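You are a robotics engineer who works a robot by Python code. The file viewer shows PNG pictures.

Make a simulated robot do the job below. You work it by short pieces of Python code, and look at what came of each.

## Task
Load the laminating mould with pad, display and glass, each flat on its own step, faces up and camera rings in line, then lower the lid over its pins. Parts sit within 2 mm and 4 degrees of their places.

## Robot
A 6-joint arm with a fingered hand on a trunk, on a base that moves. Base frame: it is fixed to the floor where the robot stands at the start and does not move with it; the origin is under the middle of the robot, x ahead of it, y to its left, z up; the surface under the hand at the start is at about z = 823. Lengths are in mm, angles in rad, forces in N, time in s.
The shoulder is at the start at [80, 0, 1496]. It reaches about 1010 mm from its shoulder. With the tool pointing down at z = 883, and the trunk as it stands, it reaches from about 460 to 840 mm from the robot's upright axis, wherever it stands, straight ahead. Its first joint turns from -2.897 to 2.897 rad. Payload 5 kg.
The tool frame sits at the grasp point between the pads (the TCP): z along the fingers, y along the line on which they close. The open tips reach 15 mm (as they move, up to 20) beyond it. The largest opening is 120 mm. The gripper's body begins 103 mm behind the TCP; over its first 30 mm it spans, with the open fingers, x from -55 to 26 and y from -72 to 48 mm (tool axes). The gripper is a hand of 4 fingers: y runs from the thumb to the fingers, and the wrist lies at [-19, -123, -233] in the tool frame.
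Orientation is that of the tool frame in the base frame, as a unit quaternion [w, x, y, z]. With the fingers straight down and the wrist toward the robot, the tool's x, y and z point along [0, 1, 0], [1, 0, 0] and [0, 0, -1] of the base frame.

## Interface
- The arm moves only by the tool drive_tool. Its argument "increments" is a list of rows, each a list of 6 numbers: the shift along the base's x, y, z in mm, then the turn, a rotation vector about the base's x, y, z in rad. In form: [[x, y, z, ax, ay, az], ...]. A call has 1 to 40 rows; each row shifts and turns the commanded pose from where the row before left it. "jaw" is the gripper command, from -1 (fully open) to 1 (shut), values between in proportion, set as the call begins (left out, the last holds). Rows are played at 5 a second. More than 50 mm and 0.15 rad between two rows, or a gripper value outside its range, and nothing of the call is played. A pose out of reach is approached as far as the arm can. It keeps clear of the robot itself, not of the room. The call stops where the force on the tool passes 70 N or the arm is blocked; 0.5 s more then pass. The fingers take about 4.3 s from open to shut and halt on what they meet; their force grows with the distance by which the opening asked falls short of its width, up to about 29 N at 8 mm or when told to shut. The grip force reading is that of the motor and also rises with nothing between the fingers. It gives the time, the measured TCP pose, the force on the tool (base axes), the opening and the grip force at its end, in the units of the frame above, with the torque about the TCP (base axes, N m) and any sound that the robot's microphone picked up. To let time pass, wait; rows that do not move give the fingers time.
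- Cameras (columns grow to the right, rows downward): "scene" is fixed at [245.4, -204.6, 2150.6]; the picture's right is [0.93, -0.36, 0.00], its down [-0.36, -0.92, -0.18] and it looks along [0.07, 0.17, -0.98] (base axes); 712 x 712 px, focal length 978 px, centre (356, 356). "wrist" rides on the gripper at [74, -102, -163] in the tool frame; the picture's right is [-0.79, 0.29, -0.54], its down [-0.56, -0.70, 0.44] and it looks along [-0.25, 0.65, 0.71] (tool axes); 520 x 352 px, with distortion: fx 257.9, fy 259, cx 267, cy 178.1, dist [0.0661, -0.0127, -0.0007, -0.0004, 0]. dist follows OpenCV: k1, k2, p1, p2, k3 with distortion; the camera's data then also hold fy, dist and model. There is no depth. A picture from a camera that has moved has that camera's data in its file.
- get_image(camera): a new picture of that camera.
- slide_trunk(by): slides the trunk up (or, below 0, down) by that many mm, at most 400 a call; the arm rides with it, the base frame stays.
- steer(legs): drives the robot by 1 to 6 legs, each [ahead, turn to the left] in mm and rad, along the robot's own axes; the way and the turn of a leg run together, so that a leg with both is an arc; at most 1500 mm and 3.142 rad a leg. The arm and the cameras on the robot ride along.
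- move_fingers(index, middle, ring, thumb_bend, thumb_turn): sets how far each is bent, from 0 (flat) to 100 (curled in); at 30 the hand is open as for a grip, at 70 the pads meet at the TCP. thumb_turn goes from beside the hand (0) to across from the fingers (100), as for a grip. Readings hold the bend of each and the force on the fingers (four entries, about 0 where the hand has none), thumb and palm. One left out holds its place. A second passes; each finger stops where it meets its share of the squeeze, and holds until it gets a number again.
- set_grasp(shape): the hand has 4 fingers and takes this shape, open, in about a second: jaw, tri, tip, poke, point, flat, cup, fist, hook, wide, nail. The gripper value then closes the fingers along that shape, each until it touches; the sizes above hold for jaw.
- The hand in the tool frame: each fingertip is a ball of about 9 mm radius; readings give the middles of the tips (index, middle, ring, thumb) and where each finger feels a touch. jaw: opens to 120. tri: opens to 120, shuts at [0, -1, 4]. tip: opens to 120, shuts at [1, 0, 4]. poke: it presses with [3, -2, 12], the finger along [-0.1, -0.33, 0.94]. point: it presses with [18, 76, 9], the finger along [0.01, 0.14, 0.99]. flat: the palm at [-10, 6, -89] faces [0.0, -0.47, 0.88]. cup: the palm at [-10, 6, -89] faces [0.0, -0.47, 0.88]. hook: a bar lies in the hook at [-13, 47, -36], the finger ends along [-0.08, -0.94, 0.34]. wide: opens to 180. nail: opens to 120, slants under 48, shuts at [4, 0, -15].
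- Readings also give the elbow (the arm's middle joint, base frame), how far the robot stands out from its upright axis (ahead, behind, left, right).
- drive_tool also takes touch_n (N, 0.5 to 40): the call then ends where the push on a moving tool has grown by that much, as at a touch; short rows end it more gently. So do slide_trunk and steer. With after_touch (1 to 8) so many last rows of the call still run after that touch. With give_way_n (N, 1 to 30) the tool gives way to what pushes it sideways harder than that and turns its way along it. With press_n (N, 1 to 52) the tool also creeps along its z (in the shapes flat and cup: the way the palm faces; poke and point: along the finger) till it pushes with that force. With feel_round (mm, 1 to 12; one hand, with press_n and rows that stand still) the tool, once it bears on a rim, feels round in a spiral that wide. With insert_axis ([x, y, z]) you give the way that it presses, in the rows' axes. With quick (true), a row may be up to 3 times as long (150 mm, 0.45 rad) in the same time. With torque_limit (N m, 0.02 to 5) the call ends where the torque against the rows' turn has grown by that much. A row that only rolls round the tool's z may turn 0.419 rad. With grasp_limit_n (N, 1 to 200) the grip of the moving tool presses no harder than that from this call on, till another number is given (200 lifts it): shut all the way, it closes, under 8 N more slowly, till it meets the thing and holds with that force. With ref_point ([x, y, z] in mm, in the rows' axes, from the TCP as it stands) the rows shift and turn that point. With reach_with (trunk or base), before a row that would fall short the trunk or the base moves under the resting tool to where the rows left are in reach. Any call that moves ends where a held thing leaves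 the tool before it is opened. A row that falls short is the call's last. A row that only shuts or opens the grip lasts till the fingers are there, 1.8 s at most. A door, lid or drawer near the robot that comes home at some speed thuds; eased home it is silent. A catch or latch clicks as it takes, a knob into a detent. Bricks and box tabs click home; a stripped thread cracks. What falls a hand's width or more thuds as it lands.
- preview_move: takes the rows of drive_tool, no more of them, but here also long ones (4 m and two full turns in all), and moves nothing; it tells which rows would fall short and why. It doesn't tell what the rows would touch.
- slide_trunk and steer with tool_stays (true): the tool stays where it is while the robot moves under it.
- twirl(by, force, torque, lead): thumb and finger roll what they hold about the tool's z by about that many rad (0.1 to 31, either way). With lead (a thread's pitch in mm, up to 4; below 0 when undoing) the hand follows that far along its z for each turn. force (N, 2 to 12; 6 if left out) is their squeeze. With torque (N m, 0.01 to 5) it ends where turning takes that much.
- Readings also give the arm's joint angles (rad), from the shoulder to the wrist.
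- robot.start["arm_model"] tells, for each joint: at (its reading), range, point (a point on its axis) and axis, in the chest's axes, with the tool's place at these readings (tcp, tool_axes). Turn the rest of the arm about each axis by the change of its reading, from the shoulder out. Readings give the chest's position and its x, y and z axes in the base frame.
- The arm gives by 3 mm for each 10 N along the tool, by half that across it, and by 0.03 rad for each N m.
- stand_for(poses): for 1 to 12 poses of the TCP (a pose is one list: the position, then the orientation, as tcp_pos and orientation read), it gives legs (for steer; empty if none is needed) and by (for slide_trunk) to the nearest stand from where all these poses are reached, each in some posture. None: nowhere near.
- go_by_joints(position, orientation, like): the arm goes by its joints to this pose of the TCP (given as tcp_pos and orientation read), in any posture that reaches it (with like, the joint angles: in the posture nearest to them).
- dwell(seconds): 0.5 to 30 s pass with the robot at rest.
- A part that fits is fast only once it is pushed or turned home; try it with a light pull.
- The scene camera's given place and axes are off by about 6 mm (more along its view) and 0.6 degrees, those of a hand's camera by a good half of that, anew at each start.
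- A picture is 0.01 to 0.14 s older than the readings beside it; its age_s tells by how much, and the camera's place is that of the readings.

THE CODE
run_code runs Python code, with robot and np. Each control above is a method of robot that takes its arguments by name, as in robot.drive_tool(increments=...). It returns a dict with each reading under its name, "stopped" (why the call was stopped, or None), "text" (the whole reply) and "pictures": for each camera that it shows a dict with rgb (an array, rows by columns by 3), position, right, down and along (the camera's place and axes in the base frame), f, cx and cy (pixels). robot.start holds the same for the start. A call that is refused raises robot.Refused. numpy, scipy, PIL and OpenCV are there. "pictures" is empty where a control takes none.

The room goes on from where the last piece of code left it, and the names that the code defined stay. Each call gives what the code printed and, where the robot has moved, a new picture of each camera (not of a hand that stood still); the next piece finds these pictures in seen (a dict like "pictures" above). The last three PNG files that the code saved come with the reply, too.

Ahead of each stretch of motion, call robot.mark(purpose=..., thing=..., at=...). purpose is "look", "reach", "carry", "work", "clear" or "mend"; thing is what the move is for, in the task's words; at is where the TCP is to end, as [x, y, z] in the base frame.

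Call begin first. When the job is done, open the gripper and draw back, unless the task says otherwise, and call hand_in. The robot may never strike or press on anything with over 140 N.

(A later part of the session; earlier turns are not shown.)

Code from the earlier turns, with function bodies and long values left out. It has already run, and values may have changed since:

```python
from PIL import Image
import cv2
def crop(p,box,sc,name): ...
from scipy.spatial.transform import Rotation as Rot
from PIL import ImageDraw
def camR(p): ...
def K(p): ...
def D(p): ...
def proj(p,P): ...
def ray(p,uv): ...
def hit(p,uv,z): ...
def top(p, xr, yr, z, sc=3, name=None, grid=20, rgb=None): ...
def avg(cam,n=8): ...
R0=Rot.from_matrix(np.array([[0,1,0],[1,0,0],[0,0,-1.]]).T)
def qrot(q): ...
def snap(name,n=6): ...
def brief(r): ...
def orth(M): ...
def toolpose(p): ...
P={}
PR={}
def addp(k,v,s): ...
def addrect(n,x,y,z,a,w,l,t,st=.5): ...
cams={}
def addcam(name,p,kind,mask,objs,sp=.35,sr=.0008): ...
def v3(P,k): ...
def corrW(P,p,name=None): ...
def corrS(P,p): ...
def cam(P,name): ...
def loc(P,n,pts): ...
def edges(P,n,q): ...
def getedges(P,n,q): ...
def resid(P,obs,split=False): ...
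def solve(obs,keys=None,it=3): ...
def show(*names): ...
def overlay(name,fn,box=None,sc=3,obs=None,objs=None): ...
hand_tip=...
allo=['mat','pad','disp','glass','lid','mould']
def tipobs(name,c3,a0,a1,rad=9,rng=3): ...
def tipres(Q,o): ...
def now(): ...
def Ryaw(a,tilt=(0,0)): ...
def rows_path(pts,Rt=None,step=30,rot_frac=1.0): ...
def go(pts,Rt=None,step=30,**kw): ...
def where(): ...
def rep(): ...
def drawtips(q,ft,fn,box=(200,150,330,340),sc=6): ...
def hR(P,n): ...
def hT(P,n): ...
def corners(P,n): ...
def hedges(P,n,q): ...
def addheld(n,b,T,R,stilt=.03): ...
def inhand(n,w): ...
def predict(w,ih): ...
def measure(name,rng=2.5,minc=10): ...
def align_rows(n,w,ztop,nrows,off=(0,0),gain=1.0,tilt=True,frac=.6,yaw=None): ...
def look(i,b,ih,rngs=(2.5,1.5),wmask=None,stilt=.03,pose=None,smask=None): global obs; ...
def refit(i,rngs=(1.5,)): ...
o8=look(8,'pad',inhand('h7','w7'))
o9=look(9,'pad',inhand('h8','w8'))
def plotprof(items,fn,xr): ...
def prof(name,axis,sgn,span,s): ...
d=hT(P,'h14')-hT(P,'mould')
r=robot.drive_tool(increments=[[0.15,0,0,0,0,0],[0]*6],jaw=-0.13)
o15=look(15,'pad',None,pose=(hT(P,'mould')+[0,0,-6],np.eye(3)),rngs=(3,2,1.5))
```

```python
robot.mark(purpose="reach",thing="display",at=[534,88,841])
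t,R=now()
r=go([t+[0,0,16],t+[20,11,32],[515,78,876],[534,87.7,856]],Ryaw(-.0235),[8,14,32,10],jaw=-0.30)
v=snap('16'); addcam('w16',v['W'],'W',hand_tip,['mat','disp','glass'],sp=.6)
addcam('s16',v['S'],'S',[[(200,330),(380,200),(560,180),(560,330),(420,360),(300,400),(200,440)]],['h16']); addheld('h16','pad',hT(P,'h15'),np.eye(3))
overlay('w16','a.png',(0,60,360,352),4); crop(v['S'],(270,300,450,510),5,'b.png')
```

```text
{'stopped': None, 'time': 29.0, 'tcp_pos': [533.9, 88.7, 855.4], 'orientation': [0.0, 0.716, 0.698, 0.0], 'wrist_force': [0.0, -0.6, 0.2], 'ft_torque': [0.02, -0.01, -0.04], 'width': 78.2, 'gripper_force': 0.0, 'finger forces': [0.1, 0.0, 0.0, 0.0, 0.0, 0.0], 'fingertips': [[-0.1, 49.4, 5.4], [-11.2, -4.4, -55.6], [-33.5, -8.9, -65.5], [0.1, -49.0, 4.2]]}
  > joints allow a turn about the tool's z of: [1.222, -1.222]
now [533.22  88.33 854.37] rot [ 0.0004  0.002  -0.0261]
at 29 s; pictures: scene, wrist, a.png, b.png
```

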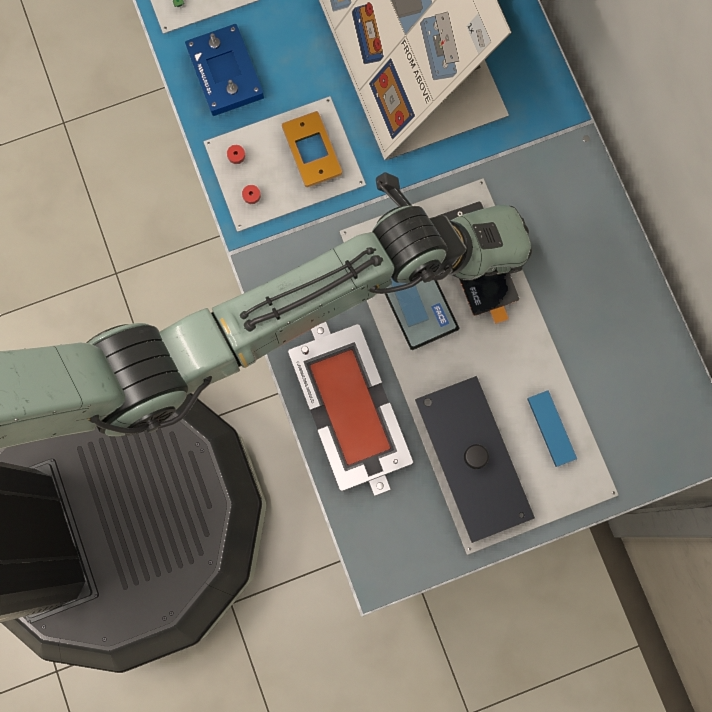

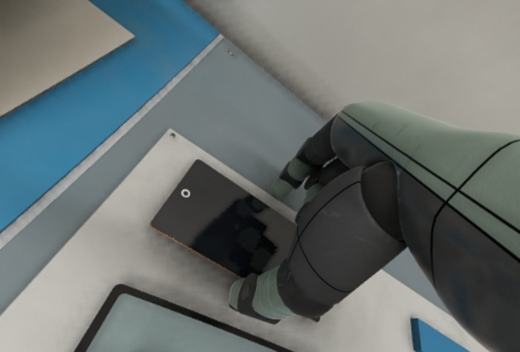

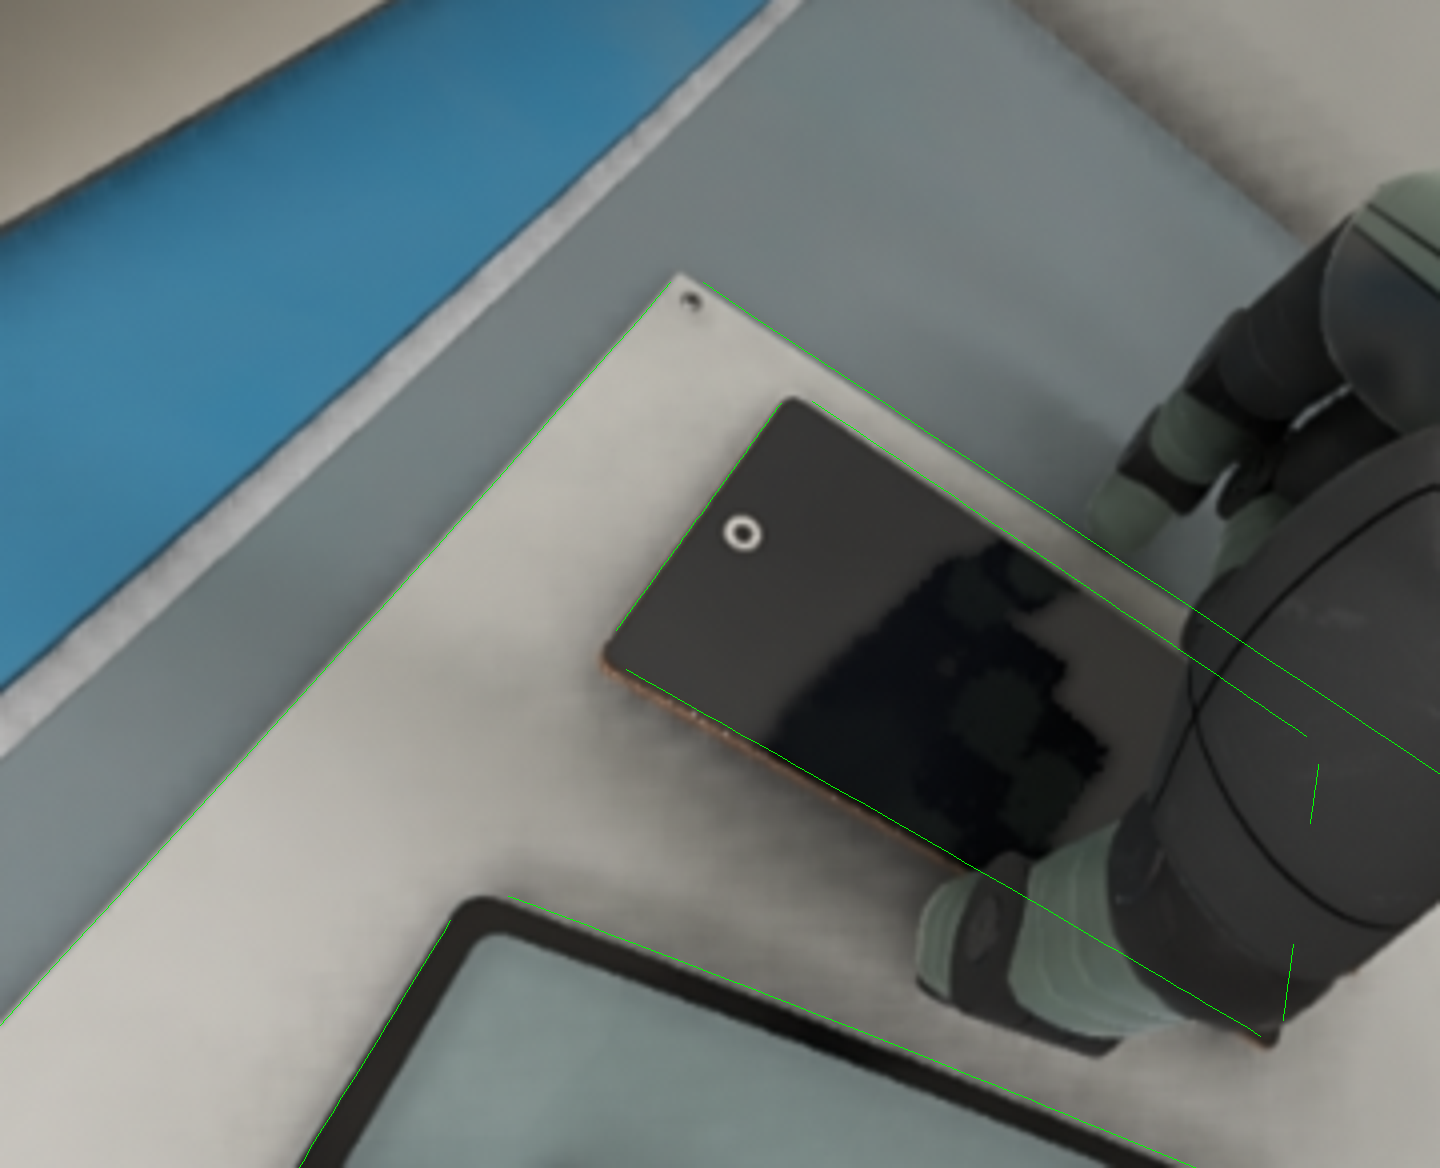

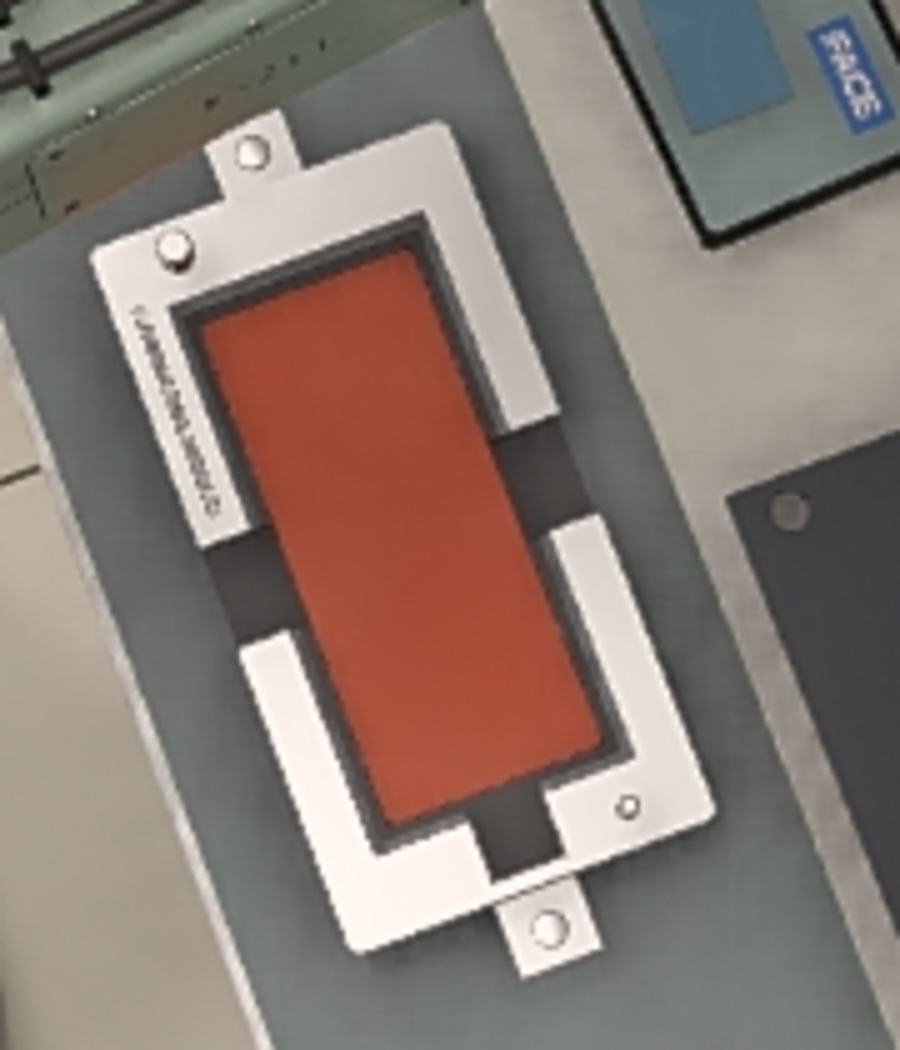

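```python
for k in PR:
    if k[0]=='w' and '.t' in k and not k.startswith('w1.'): PR[k]=(0,.6)
    if k[0]=='w' and '.r' in k and not k.startswith('w1.'): PR[k]=(0,.001)
cams['s16']['objs']=['mould','lid']; cams['s16']['mask'][:]=0
gl=['w0','w1','w2','w3','w4','w5','w7','w16','s1','s2','s3','s5','s7','s16']
for rng in (3,2):
    obs=sum([measure(n,rng if n=='w16' else 2) for n in gl],[])+[o for oo in(o8,o9,o15) for o in oo if o['obj']=='mould']
    keys=[k for k in P if k.split('.')[0] in gl+allo+['S','W','tip','h5','h7','w8','w9','w15']]; solve(obs,keys,2)
show('S','W','w4','w16',*allo); rep()
q=cam(P,'w16'); print(q['tcp'],Rot.from_matrix(q['Rt']@R0.as_matrix().T).as_rotvec(), cam(P,'w4')['tcp'],cam(P,'w9')['tcp'])
def rows_from(w,pts,Rt,steps):
    global now
    q=cam(P,w); n0=now; now=lambda:(q['tcp'],q['Rt'])
    try: return rows_path(pts,Rt,steps,rot_frac=.4)
    finally: now=n0
x,y=P['disp.x']+.2,P['disp.y']-.4
r=robot.drive_tool(increments=rows_from('w16',[[x,y,845],[x,y,837]],Ryaw(P['disp.a']-.003),[3.5,1]),touch_n=2.5); brief(r); where()
```

```text
S t0=-10.28±1.94 r0=-0.0041±0.0010 t1=-2.77±1.42 r1=-0.0023±0.0012 t2=0.46±1.84 r2=0.0052±0.0013 b=0.07±0.02
W t0=0.76±0.61 r0=0.0019±0.0007 t1=-1.31±1.19 r1=0.0021±0.0005 t2=1.48±1.18 r2=-0.0021±0.0013 b=-0.00±0.03
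w4 t0=-0.11±0.25 r0=0.0007±0.0006 t1=-0.13±0.25 r1=-0.0003±0.0009 t2=0.09±0.23 r2=-0.0005±0.0006
w16 t0=0.95±0.30 r0=-0.0008±0.0007 t1=-0.26±0.30 r1=-0.0002±0.0009 t2=0.56±0.24 r2=0.0011±0.0006
mat x=478.99±1.21 y=-43.47±0.59 z=824.95±1.20 a=-0.0014±0.0013 w=219.86±0.28 l=479.89±0.57 t=0.45±0.18
pad x=536.28±1.23 y=-164.63±0.60 z=836.47±1.20 a=0.0388±0.0014 w=62.07±0.12 l=146.19±0.18 t=1.49±0.21
disp x=533.99±1.22 y=88.11±0.59 z=835.74±1.20 a=-0.0242±0.0014 w=68.54±0.12 l=152.49±0.20 t=-0.12±0.21
glass x=432.34±1.20 y=79.79±0.60 z=835.40±1.20 a=0.0537±0.0013 w=74.21±0.13 l=159.16±0.21 t=1.08±0.35
lid x=423.85±1.22 y=-168.46±0.62 z=841.85±1.21 a=-0.0017±0.0013 w=90.07±0.14 l=204.29±0.26 t=3.77±0.47
mould x=293.81±1.20 y=-42.99±0.65 z=838.10±1.20 a=-0.0016±0.0013 w=104.58±0.15 l=204.26±0.25 t=15.00±3.00 pw=75.43±0.11 pl=160.50±0.20 nw=29.58±0.09
w1 mat y-1 21 -0.4 0.09
w2 mat y-1 15 0.09 0.52
w3 lid x+1 112 0.01 0.42
s7 h7 x+1 23 -0.3 0.06
w15 mould ix-1-1 17 0.11 0.6
[534.16970385  88.06420511 854.92695328] [-0.0003622   0.00172183 -0.02500564] [ 536.355506   -163.80592698  840.84731057] [294.01850006 -41.09026465 842.43351358]
{'stopped': "stopped in row 11: the force on the tool changed by as much as was asked; the commanded pose now lies on the row's line, as far along as the tool got", 'time': 31.6, 'tcp_pos': [533.0, 86.6, 841.6], 'orientation': [0.004, 0.717, 0.697, 0.002], 'wrist_force': [0.0, 0.1, 1.2], 'ft_torque': [0.01, 0.07, 0.04], 'width': 78.5, 'gripper_force': 0.1, 'finger forces': [0.0, 0.0, 0.0, 0.0, 0.6, 0.1], 'fingertips': [[-0.1, 49.4, 5.4], [-11.2, -4.4, -55.6], [-33.5, -8.9, -65.5], [0.1, -49.0, 4.2]]}
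  > touch: [-, -, -, [4.9, -56.0, 13.6]]
  > joints allow a turn about the tool's z of: [1.047, -1.047]
  > stopped in row 11: the force on the tool changed by as much as was asked; the commanded pose now lies on the row's line, as far along as the tool got
now [533.46  87.31 841.15] rot [-0.0033 -0.0069 -0.026 ]
at 32 s; pictures: scene, wrist
```

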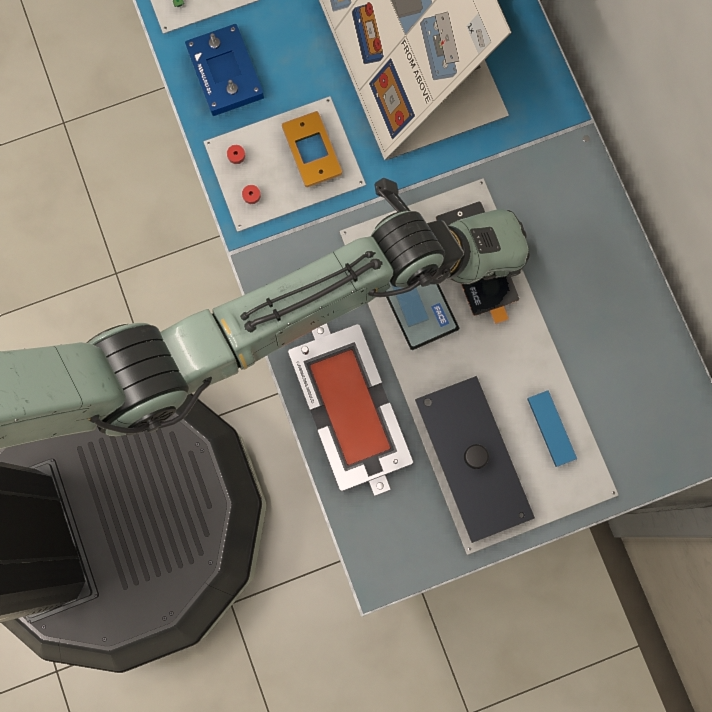

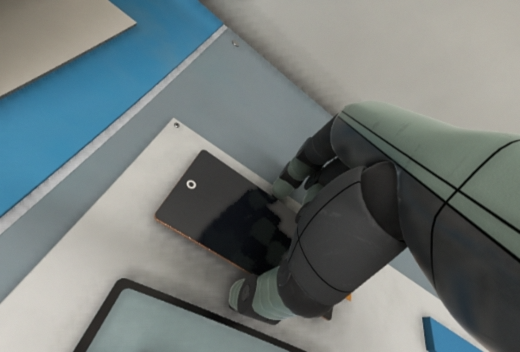

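```python
def locate(i,objs,mask=None):
    i=str(i); v=snap(i); addcam('w'+i,v['W'],'W',mask or hand_tip,objs,sp=.6,sr=.001)
    for rng in(3,1.5): o=measure('w'+i,rng); solve(o,[k for k in P if k.startswith('w'+i+'.')],2)
    q=cam(P,'w'+i); print('tcp',q['tcp'].round(2),Rot.from_matrix(q['Rt']@R0.as_matrix().T).as_rotvec().round(4)); return q
q=locate(17,['mat','disp','glass'])
if abs(q['tcp'][1]-y)<1.2:
    r=robot.drive_tool(increments=[[0,0,0.2,0,0,0]]+[[0]*6]*4,jaw=1,grasp_limit_n=5); brief(r); where()
    q=locate(18,['mat','glass']); overlay('w18','a.png',(120,110,380,352),5,objs=['disp','glass','mat'])
```

```text
tcp [533.82  87.26 840.8 ] [-0.0031 -0.006  -0.0253]
{'stopped': None, 'time': 33.6, 'tcp_pos': [533.0, 86.7, 841.9], 'orientation': [0.004, 0.717, 0.697, 0.002], 'wrist_force': [0.5, 0.1, 1.7], 'ft_torque': [0.03, 0.09, -0.02], 'width': 64.9, 'gripper_force': 5.1, 'finger forces': [4.5, 0.0, 0.0, 0.0, 5.7, 0.1], 'fingertips': [[0.1, 41.6, 4.3], [-12.3, -4.6, -67.4], [-33.3, -6.6, -75.4], [0.0, -43.1, 4.4]]}
  > mean force: [-0.15, -0.05, 2.12]
  > touch: [[0.3, 33.2, 4.4], -, -, [0.6, -37.9, 8.2]]
  > joints allow a turn about the tool's z of: [1.047, -1.047]
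now [533.39  87.4  841.55] rot [-0.0032 -0.006  -0.0263]
tcp [533.76  87.34 841.24] [-0.003  -0.0051 -0.0259]
at 34 s; pictures: scene, wrist, a.png
```

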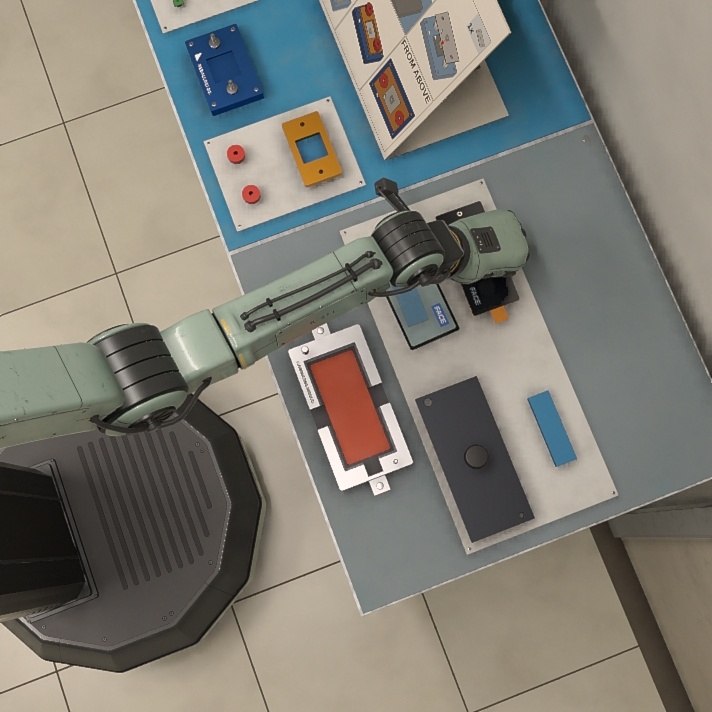

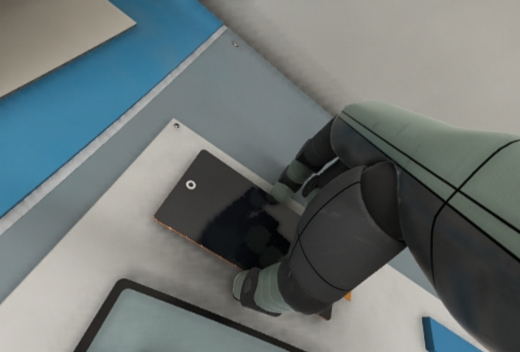

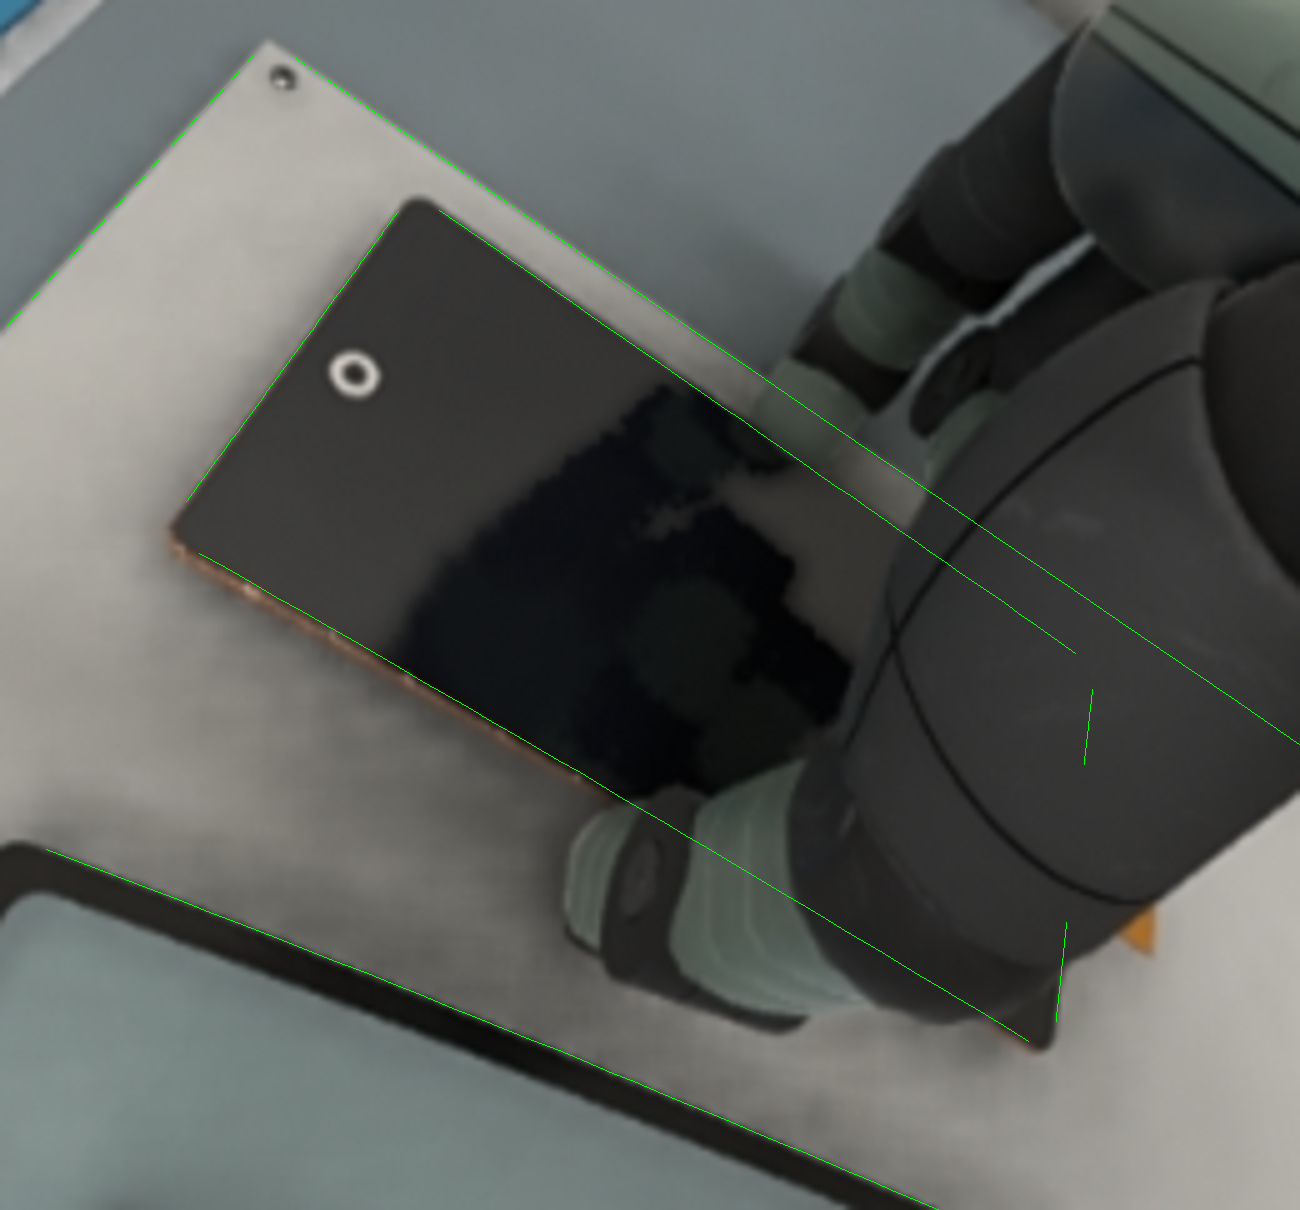

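```python
robot.mark(purpose="carry",thing="display",at=[294,-43,843])
t,R=now()
r=go([t+[0,0,9],t+[-10,-5,36]],None,[3,9])
v=snap('19')
hand_grip2=[[(520,125),(345,95),(305,135),(266,188),(272,208),(290,210),(298,210),(284,259),(240,265),(228,282),(233,305),(280,320),(305,320),(322,310),(333,304),(405,260),(470,352),(520,352)]]
addcam('w19',v['W'],'W',hand_grip2,['mat','glass','h19'],sp=.6,sr=.001); cams['w19']['occ']=['h19']
q=cam(P,'w18'); ih=(q['Rt'].T@(hT(P,'disp')-q['tcp']),q['Rt'].T@Rot.from_rotvec([0,0,P['disp.a']]).as_matrix()); print(ih[0],Rot.from_matrix(R0.as_matrix()@ih[1]).as_rotvec())
addheld('h19','disp',*predict('w19',ih))
for rng in(3,1.5): o=measure('w19',rng); solve(o,[k for k in P if k.split('.')[0] in('w19','h19')],2)
show('h19'); a,b=inhand('h19','w19'); print(a,Rot.from_matrix(R0.as_matrix()@b).as_rotvec())
overlay('w19','a.png',(120,110,380,352),5,o)
```

```text
{'stopped': 'stopped in row 4: the held thing left the tool; the commanded pose is now the measured one', 'time': 34.7, 'tcp_pos': [533.4, 88.2, 851.6], 'orientation': [0.005, 0.717, 0.697, 0.002], 'wrist_force': [-0.1, 0.3, 0.2], 'ft_torque': [0.03, 0.0, -0.03], 'width': 41.7, 'gripper_force': 0.1, 'finger forces': [0.0, 0.0, 0.0, 0.0, 0.0, 0.1], 'fingertips': [[-0.2, 30.0, 5.2], [-12.7, -4.7, -55.8], [-32.4, -7.9, -65.8], [-0.6, -31.4, 3.6]]}
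  > joints allow a turn about the tool's z of: [1.222, -1.222]
  > stopped in row 4: the held thing left the tool; the commanded pose is now the measured one
now [532.47  88.   852.36] rot [-0.0054 -0.0063 -0.0247]
[0.78703073 0.18408332 5.49960306] [0.00294236 0.00509733 0.00170032]
h19 x=530.81±1.37 y=88.81±0.10 z=852.06±2.43 rx=-0.0120±0.0092 ry=-0.0252±0.0250 a=-0.0175±0.0046
[ 0.94560313 -2.11707159 -0.48711274] [-0.00742539 -0.01955117  0.00849517]
at 36 s; pictures: scene, wrist, a.png
```

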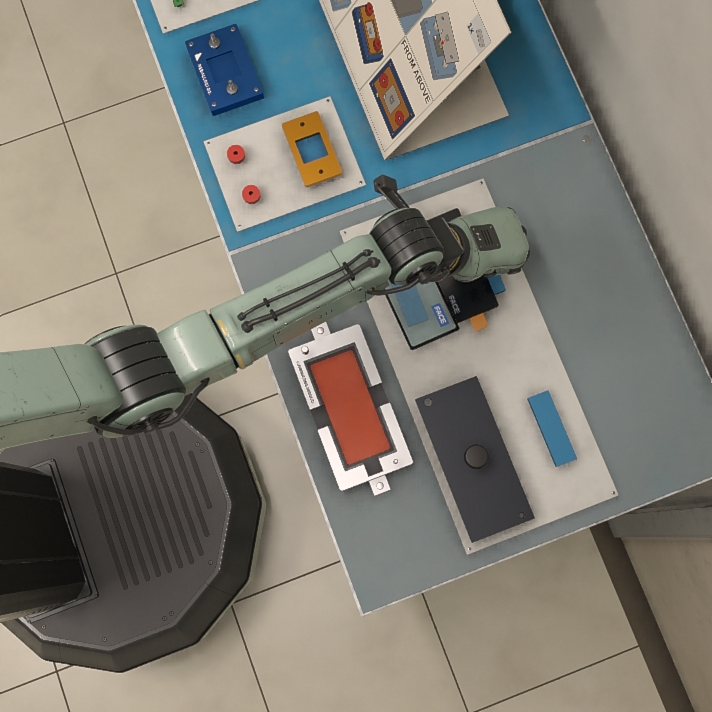

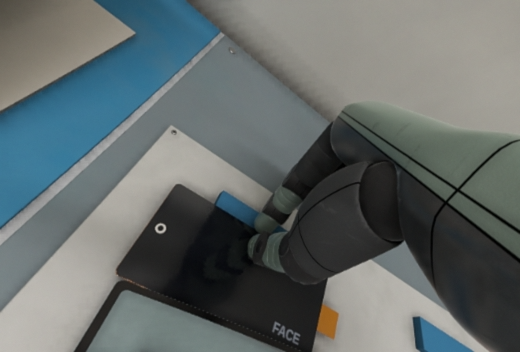

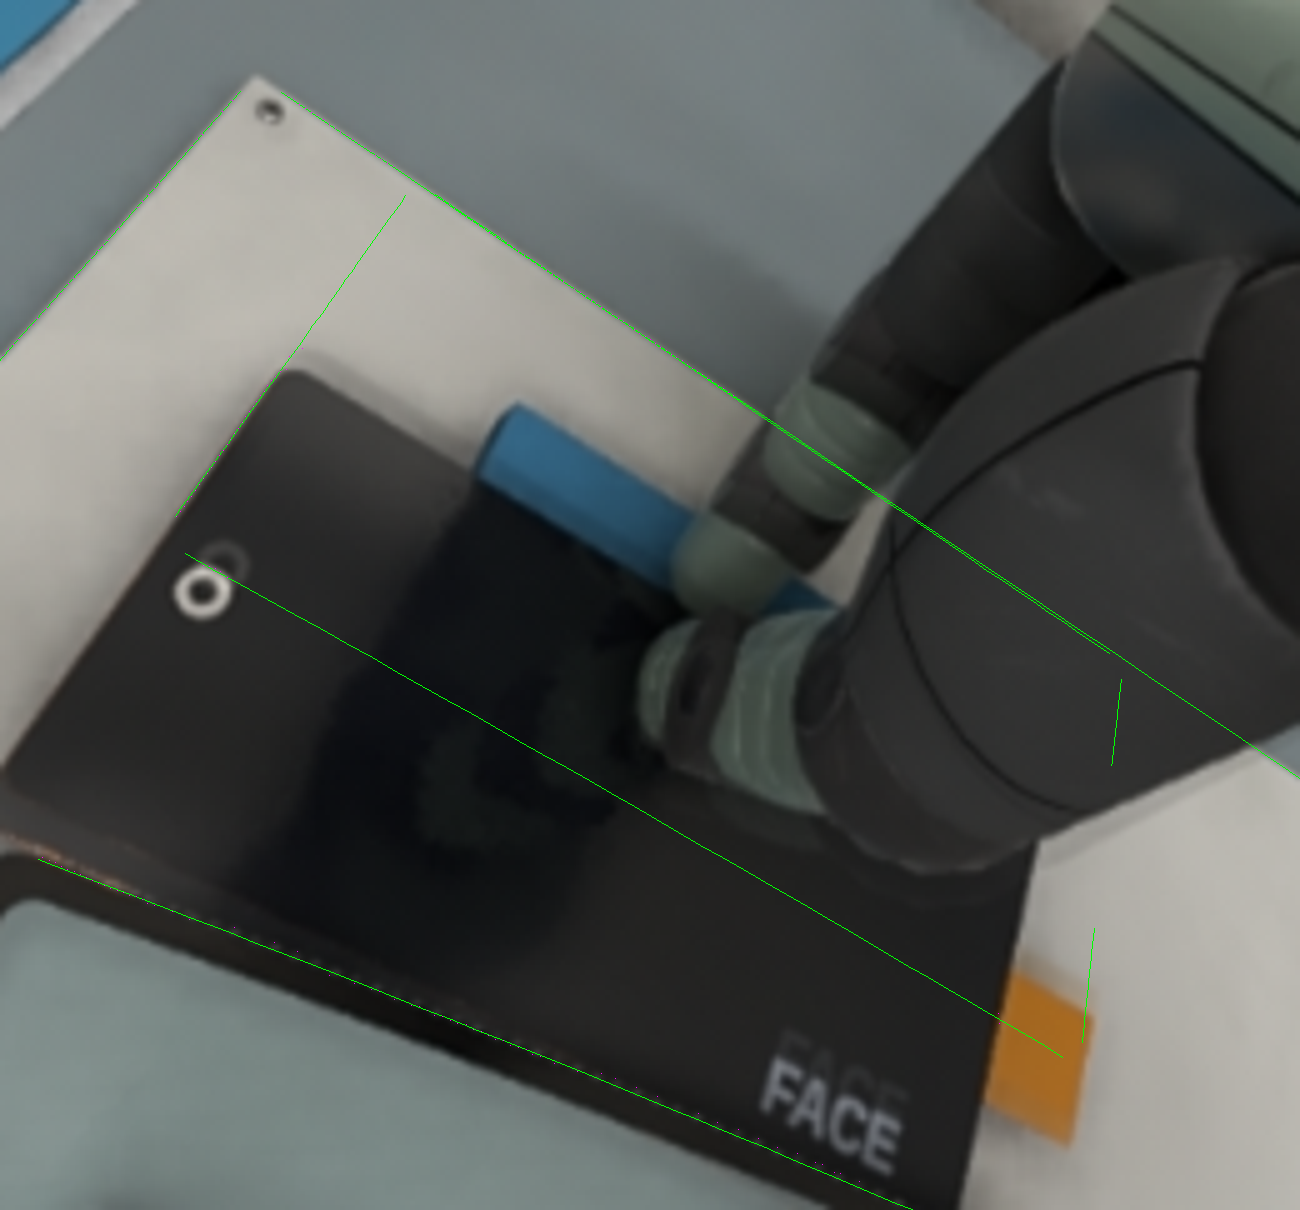

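```python
v=snap('20')
hand_shut=[[(520,125),(345,95),(305,135),(250,215),(243,255),(262,270),(300,290),(330,282),(405,255),(470,352),(520,352)]]
addcam('w20',v['W'],'W',hand_shut,['mat'],sp=.6,sr=.001)
for rng in(3,1.5): o=measure('w20',rng); solve(o,[k for k in P if k.startswith('w20.')],2)
overlay('w20','a.png',(60,110,380,352),4,objs=['mat','glass'])
top(corrS(P,v['S']),(380,620),(-40,200),835.4,5,'b.png',20)
crop(v['W'],(100,160,350,352),6,'c.png')
```

```text
at 36 s; pictures: a.png, b.png, c.png
```

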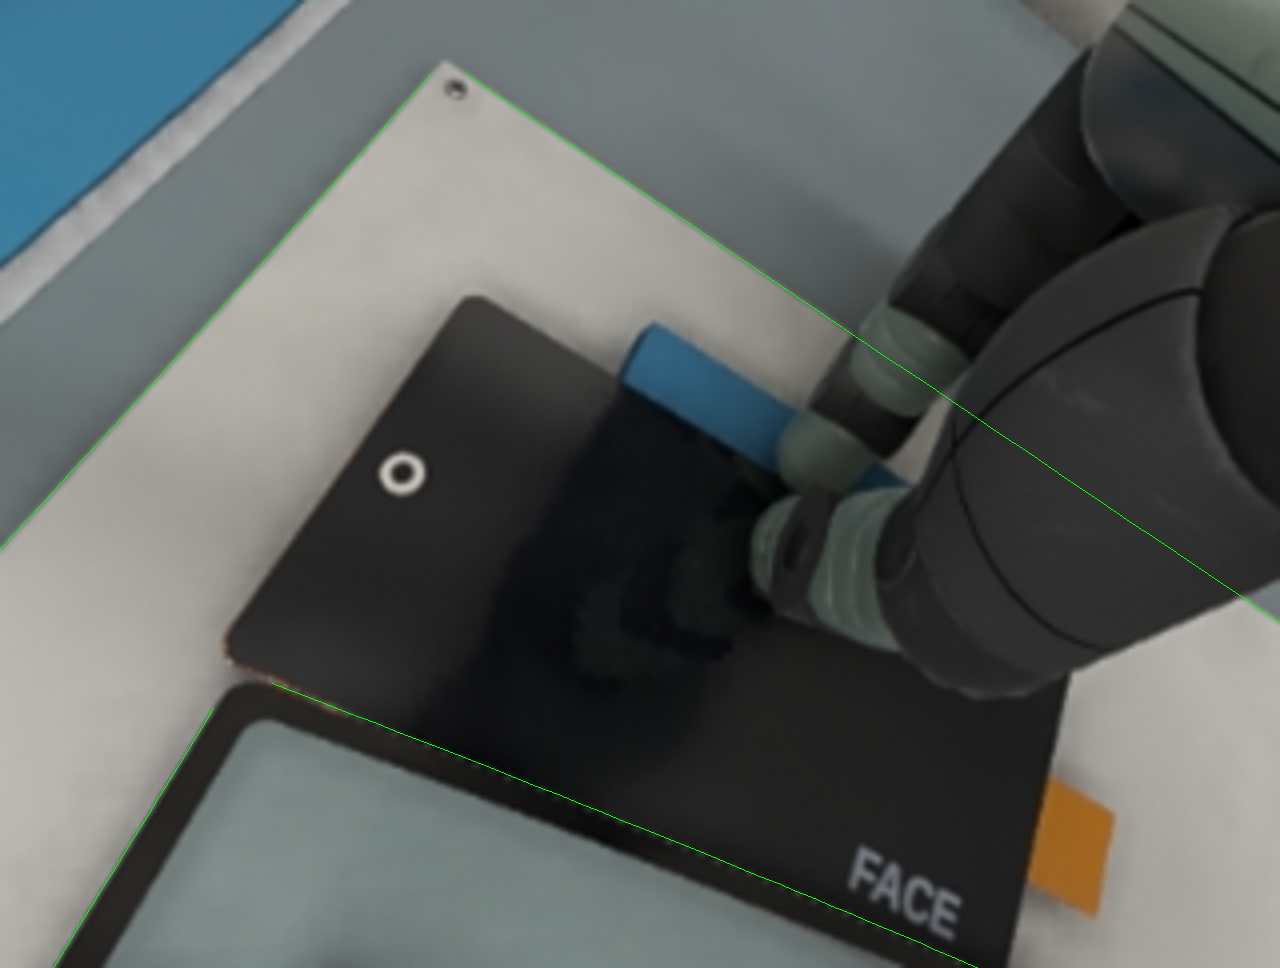

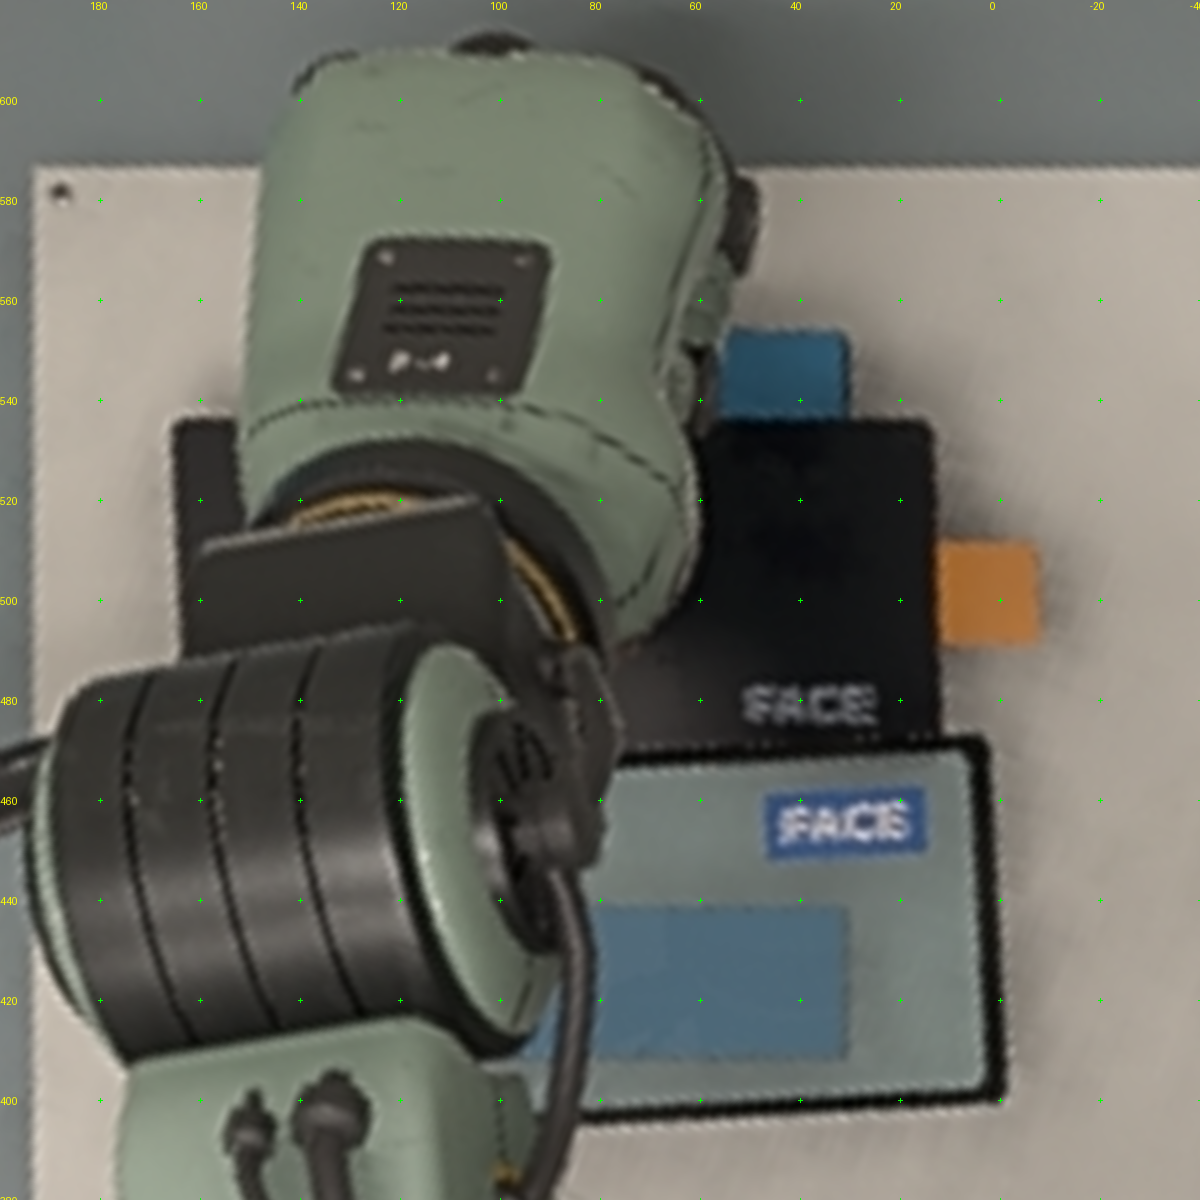

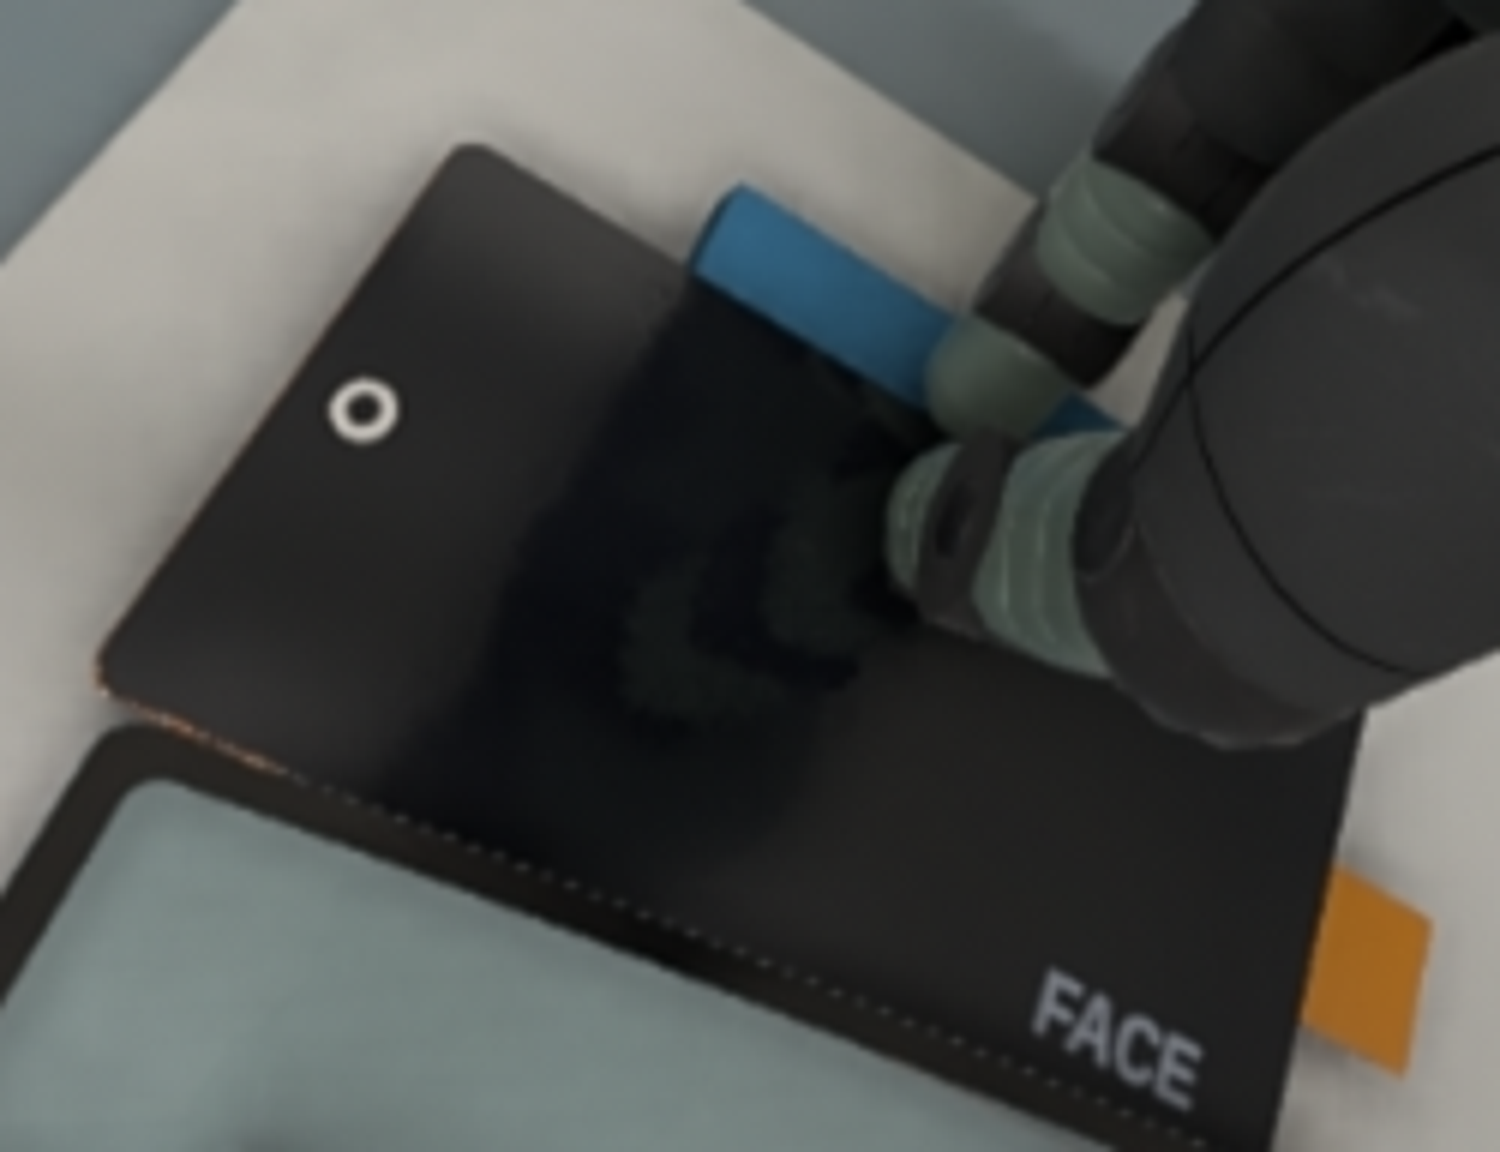

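```python
addheld('h20','disp',[502.3,88,832.3],Rot.from_rotvec([0,-.16,0.01]).as_matrix(),stilt=.05)
cams['w20']['objs']=['mat','h20']; cams['w20']['skip']={('h20','x-1')}
smask_disp=[[(200,330),(370,225),(372,170),(400,170),(412,205),(440,222),(475,205),(520,200),(535,230),(530,272),(480,284),(452,284),(440,290),(380,305),(300,350),(200,440)]]
addcam('s20',v['S'],'S',smask_disp,['h20']); cams['s20']['skip']={('h20','x-1')}
for rng in(4,3,1.5): o=measure('w20',rng)+measure('s20',2); solve(o,[k for k in P if k.split('.')[0] in('w20','h20')],2)
show('h20'); print(corners(P,'h20')[:4].round(1), cam(P,'w20')['tcp'])
overlay('w20','c.png',(60,110,380,352),4,o)
def side(name,x0=0,sc=4):
    q=cam(P,name); ys=np.arange(-90,90,1/sc); zs=np.arange(-50,35,1/sc); Y,Z=np.meshgrid(ys,zs)
    uv=proj(q,np.stack([0*Y+x0,Y,Z],-1)@q['Rt'].T+q['tcp']).astype(np.float32)
    a=cv2.remap(q['f32'],uv[...,0],uv[...,1],cv2.INTER_CUBIC); im=Image.fromarray(np.clip((np.clip(a,0,255)/255)**.65*290,0,255).astype(np.uint8)); d=ImageDraw.Draw(im)
    for yy in range(-80,90,10):
        for zz in range(-40,35,10): d.point(((yy+90)*sc,(zz+50)*sc),fill=(255,0,0)); 
    d.line([0,50*sc,180*sc,50*sc],fill=(255,255,0)); d.text((3,3),name,fill='red')
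    return np.array(im)
Image.fromarray(np.vstack([np.hstack([side(a),side(b)]) for a,b in(('w0','w2'),('w17','w18'),('w7','w20'))])).save('a.png')
ims=[]
for n,c in(('w0',(235,320)),('w16',(252,298)),('w17',(252,298)),('w18',(255,290)),('w5',(257,285)),('w20',(268,250))):
    a=cams[n]['p']['f32']; a=np.clip((a/255)**.6*300,0,255).astype(np.uint8); ims.append(np.array(Image.fromarray(a).crop((c[0]-40,c[1]-40,c[0]+40,c[1]+40)).resize((480,480),Image.BICUBIC)))
Image.fromarray(np.vstack([np.hstack(ims[:3]),np.hstack(ims[3:])])).save('b.png')
```

```text
h20 x=502.04±0.15 y=89.19±0.07 z=832.37±0.26 rx=-0.0027±0.0031 ry=-0.1560±0.0042 a=-0.0014±0.0013
[[536.  165.4 837.5]
 [535.8  12.9 837.9]
 [468.1  13.  827.2]
 [468.3 165.5 826.9]] [532.99352537  87.8265262  851.46188924]
at 36 s; pictures: c.png, a.png, b.png
```

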